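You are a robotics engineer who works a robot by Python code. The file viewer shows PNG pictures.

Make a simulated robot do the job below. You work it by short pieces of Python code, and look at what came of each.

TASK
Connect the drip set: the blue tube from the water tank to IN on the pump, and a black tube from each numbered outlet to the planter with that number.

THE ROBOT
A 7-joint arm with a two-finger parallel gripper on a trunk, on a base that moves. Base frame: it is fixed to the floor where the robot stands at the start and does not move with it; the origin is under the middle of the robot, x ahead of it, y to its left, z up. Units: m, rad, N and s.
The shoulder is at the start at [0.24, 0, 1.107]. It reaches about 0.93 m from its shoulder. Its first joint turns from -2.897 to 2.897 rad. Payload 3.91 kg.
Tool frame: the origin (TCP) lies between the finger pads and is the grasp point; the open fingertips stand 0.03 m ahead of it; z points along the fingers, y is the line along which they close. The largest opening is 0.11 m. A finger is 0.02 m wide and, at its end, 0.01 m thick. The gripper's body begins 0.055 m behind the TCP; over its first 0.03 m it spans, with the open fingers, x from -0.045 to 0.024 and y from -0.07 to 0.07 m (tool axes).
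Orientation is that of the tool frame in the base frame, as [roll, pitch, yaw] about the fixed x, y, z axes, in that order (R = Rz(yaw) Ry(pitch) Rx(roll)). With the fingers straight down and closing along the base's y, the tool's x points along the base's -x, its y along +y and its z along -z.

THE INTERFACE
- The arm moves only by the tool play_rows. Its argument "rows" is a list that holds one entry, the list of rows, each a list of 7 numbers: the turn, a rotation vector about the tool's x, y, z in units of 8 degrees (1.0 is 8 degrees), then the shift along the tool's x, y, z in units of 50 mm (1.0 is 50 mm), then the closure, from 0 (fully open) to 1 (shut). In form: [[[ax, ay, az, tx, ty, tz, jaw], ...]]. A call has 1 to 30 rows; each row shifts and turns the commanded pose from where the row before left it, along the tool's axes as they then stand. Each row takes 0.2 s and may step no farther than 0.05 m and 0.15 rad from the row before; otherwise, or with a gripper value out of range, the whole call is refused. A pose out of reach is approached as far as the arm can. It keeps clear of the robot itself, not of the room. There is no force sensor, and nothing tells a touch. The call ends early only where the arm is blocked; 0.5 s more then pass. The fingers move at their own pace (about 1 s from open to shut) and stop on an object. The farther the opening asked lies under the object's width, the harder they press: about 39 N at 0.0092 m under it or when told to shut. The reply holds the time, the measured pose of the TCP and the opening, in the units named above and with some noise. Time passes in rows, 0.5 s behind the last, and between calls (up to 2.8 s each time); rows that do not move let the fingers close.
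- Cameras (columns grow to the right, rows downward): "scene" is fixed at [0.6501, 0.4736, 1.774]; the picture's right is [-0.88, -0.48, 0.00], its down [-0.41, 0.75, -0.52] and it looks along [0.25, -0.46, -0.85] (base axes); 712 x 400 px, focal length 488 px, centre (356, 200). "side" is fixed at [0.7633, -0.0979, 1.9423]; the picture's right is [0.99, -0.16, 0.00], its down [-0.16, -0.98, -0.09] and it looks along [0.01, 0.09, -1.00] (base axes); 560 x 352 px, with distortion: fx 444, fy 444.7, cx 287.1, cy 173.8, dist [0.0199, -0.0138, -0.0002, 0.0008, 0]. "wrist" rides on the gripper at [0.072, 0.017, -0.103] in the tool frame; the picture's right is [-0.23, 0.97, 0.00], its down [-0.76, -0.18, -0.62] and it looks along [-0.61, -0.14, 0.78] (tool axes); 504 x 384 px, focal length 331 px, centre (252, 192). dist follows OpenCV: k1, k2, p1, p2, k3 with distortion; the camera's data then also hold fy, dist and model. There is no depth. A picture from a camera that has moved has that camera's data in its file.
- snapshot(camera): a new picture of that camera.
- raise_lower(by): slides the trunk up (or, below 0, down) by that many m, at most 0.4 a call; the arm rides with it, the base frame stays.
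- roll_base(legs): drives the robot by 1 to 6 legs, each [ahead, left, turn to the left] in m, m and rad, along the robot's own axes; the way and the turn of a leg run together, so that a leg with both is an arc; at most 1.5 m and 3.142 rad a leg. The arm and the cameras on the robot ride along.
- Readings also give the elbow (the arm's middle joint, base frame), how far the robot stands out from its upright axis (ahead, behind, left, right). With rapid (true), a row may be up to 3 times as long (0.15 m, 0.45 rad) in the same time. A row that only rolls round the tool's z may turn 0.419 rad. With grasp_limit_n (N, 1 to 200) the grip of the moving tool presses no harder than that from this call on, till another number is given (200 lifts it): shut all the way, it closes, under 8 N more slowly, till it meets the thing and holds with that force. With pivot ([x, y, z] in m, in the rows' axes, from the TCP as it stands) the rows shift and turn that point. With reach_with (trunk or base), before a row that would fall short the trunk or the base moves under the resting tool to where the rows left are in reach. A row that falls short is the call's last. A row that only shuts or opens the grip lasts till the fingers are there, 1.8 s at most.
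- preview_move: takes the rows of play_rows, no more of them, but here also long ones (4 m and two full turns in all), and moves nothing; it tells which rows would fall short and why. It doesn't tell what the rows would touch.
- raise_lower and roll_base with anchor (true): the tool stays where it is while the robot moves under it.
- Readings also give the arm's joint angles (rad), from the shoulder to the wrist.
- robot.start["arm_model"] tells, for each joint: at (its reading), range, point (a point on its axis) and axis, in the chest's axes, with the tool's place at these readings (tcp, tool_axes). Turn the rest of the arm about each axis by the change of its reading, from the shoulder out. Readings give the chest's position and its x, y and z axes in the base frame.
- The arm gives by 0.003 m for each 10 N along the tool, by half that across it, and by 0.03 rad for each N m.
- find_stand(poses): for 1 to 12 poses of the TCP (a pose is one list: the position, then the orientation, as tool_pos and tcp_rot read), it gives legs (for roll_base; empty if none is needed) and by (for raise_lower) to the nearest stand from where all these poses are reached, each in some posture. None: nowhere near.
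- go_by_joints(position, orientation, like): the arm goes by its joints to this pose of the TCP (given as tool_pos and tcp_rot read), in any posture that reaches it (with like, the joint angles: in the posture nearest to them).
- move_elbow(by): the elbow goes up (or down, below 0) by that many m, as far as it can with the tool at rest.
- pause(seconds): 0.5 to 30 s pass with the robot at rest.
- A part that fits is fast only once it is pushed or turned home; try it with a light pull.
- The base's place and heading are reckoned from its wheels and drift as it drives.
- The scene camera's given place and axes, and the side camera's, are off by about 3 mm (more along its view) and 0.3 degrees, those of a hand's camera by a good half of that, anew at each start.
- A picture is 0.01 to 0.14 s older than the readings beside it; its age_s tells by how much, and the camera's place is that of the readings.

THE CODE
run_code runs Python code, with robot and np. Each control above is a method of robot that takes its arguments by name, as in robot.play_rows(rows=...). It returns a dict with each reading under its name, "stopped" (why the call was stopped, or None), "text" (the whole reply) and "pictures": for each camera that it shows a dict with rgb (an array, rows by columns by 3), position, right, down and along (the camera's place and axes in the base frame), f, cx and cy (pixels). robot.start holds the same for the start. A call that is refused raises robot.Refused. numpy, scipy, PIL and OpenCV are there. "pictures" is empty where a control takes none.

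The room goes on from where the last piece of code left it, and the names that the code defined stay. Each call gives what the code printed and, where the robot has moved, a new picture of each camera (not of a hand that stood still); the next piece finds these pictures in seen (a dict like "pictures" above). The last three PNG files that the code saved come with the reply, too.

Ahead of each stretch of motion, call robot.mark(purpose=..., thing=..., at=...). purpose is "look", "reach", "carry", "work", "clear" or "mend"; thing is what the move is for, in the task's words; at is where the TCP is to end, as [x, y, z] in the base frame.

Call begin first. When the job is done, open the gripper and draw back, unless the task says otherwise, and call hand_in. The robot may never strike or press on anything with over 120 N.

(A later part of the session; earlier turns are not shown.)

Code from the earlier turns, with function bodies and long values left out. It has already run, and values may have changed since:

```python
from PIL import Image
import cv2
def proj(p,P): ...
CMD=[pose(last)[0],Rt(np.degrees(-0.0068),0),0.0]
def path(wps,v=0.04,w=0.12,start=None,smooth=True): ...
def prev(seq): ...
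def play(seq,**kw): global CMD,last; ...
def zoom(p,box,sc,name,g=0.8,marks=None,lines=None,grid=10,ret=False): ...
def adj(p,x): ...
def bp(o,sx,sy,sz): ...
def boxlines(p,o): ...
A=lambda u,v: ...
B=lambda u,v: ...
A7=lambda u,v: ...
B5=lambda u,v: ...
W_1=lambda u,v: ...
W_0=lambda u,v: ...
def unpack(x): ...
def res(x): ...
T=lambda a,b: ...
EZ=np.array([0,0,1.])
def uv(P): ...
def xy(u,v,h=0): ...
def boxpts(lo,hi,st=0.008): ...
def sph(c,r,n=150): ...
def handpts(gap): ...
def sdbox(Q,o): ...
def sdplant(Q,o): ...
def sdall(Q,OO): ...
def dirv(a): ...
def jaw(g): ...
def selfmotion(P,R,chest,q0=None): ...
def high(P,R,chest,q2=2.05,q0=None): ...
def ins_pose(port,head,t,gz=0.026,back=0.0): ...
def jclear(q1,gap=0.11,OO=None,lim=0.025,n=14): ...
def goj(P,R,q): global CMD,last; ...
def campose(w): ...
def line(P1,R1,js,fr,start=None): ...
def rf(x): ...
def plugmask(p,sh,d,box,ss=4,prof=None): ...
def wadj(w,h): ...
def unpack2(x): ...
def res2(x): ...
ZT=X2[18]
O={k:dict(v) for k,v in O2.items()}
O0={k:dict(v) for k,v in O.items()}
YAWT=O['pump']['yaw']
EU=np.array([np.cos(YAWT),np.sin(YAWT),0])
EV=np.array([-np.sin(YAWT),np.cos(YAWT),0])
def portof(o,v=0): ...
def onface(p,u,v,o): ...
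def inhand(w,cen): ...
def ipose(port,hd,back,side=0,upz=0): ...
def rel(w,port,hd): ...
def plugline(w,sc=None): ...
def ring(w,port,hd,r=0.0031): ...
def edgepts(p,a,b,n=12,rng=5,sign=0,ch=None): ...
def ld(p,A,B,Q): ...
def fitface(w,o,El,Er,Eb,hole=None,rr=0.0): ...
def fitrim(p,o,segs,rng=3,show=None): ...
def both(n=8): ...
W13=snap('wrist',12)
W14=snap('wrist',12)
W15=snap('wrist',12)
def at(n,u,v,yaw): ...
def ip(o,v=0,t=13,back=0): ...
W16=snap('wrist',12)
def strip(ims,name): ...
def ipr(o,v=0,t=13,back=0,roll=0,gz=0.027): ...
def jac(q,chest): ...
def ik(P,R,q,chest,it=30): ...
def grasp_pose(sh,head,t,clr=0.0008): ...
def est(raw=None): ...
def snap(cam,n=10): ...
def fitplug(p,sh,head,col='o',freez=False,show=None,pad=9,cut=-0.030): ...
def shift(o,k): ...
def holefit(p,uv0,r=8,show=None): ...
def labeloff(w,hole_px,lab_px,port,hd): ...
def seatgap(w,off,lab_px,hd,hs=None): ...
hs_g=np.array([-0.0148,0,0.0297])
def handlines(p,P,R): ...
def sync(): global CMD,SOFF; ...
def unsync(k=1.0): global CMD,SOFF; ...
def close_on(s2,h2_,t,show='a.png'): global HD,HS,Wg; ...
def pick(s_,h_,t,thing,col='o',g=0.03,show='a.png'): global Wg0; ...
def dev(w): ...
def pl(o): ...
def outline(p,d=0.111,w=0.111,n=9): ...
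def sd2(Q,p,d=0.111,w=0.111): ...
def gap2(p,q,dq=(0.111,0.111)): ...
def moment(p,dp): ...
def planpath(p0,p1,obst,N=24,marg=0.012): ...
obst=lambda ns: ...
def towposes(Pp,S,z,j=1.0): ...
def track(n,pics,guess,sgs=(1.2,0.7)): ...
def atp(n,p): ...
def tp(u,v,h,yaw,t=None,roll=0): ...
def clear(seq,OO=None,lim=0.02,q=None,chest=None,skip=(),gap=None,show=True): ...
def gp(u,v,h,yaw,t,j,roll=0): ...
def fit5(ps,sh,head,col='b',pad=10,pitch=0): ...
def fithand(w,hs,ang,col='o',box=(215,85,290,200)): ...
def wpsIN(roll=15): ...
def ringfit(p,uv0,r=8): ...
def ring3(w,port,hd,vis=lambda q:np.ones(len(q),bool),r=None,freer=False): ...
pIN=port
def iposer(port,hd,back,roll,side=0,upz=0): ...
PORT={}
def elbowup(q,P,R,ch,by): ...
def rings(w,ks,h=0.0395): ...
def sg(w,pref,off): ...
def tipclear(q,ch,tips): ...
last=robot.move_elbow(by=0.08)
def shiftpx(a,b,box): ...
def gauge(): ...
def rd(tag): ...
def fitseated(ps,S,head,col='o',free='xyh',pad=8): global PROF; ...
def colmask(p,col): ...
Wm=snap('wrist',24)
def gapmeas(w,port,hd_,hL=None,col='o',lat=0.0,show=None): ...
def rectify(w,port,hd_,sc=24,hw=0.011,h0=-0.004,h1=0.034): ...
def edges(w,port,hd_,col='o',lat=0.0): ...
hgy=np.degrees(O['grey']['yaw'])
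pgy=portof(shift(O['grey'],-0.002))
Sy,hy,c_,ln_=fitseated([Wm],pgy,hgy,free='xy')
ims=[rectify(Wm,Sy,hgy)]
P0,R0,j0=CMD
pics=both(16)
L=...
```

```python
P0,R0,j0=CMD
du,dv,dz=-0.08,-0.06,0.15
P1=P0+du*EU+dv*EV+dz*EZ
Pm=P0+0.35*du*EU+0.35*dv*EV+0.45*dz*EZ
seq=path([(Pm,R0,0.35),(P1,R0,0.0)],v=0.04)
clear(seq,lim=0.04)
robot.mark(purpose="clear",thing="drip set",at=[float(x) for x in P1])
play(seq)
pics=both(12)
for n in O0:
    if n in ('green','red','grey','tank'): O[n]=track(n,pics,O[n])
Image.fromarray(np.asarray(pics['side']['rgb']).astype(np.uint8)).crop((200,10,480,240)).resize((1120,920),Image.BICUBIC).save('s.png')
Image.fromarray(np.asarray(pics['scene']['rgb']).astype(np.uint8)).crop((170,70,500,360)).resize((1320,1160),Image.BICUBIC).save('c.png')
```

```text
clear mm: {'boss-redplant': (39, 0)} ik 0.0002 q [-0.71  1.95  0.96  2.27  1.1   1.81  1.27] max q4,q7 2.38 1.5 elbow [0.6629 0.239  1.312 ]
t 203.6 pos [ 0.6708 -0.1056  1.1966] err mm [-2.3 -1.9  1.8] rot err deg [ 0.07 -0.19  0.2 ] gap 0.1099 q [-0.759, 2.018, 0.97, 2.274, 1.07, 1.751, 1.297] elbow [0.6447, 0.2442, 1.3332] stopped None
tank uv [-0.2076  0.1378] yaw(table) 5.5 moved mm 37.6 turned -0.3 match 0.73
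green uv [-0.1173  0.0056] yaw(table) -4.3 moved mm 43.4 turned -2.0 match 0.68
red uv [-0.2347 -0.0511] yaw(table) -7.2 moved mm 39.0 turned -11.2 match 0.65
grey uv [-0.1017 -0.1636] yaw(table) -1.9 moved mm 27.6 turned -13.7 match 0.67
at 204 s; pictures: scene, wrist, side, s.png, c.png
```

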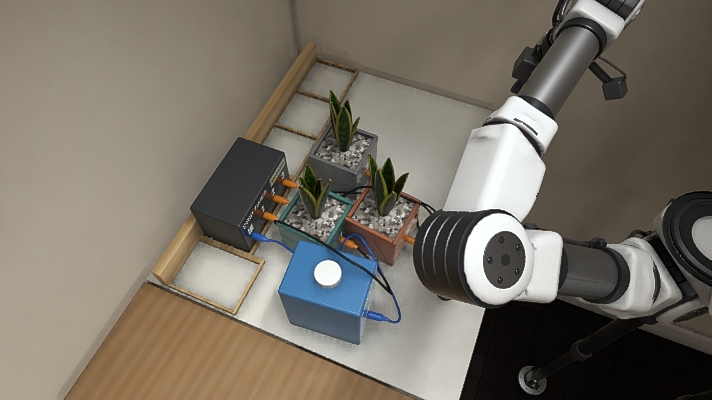

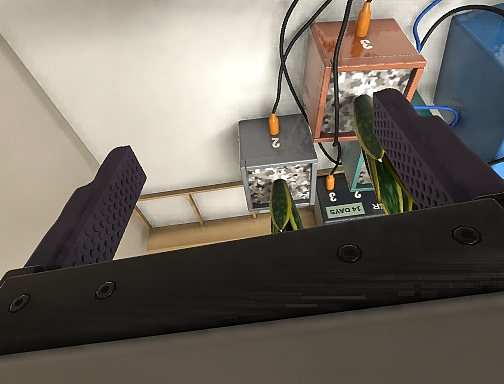

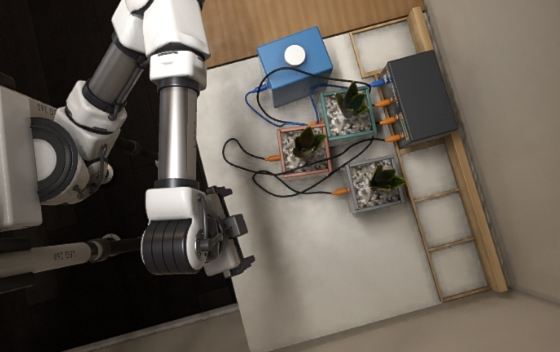

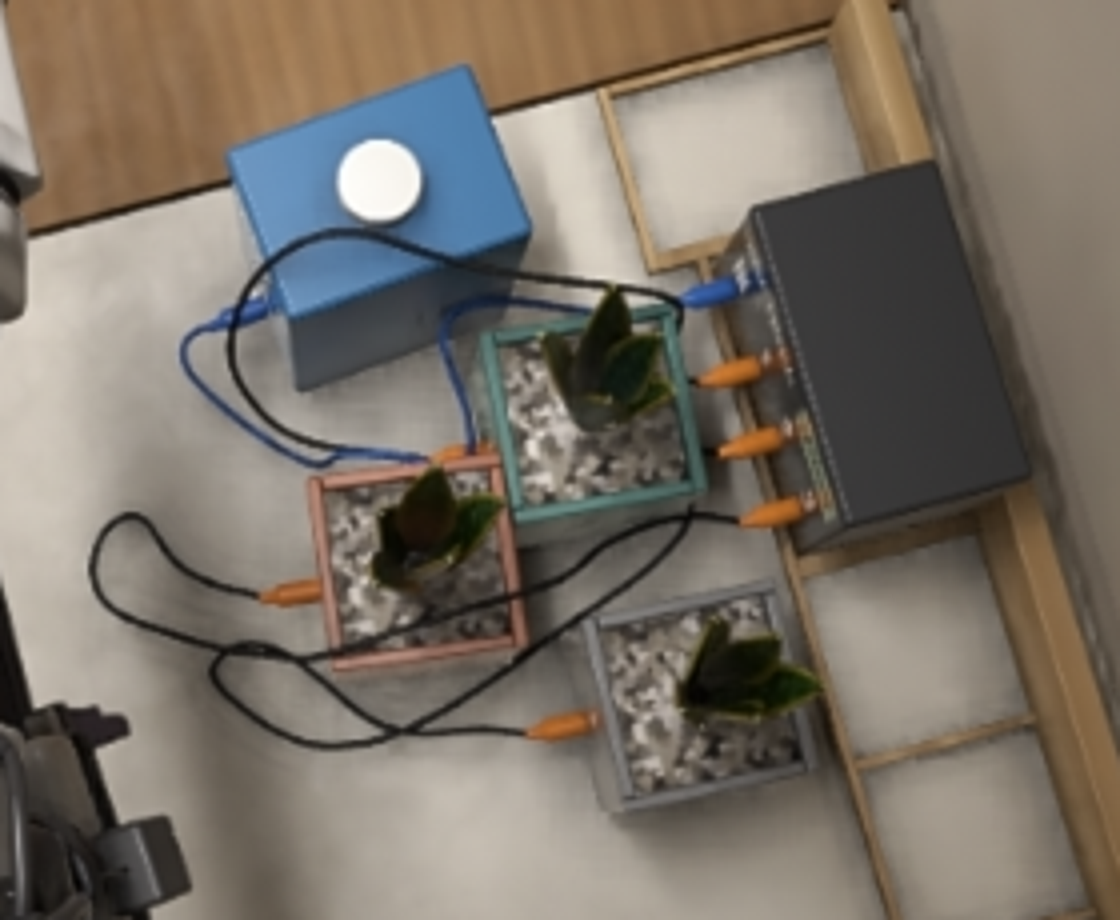

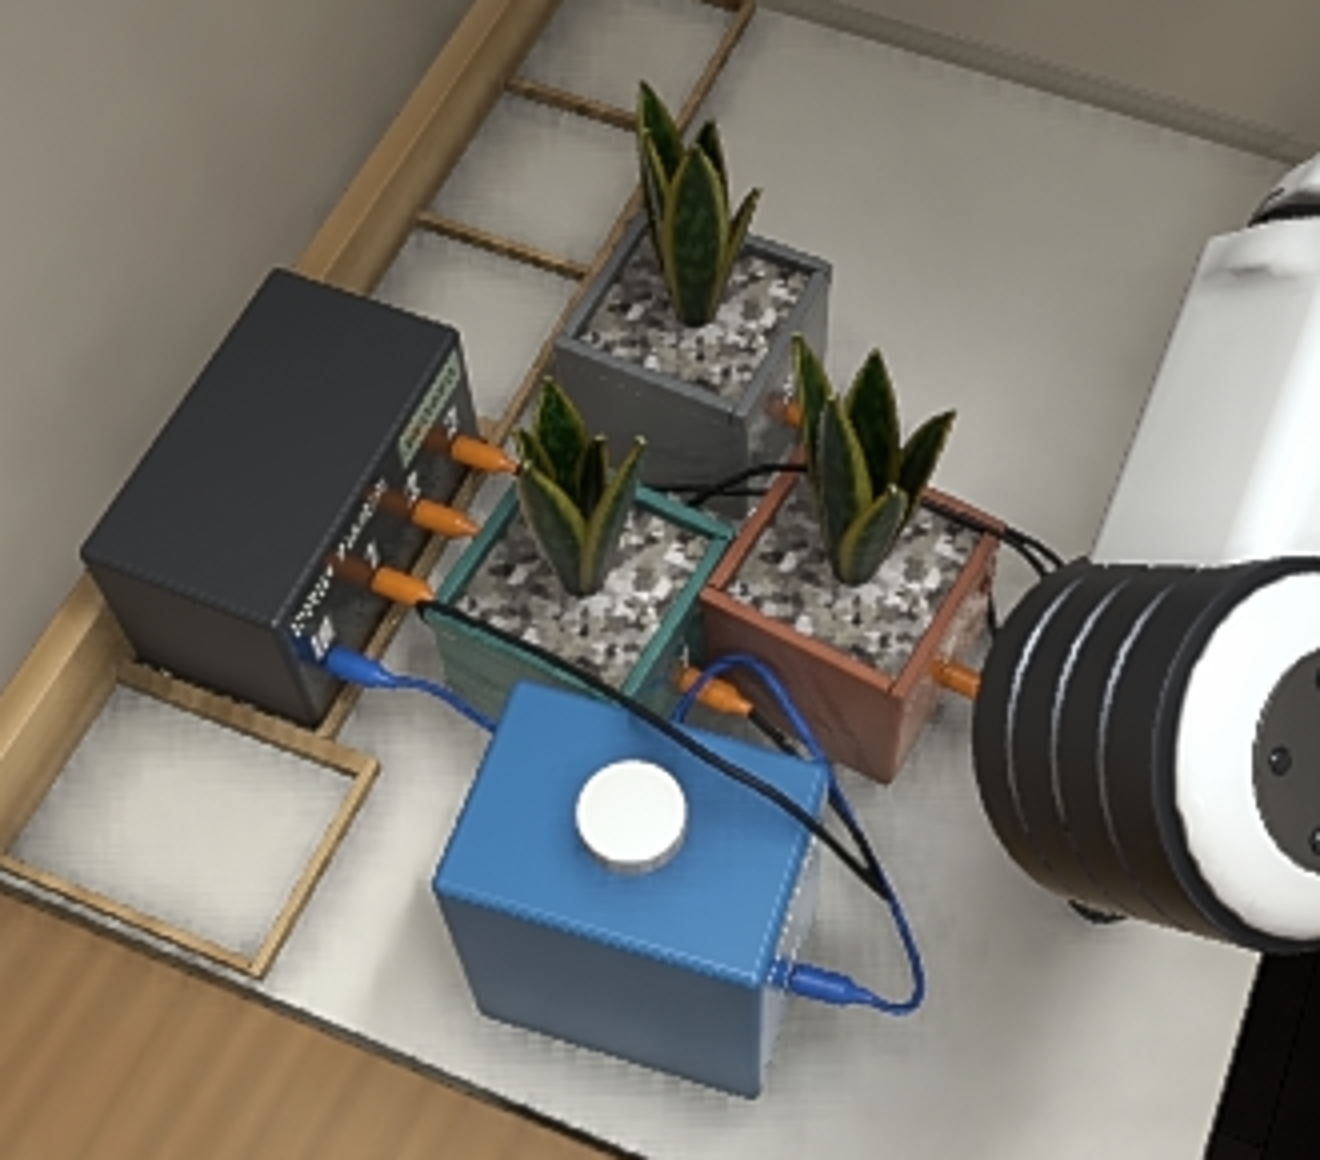

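Request:
hand_in()

```text
Handed in.
```

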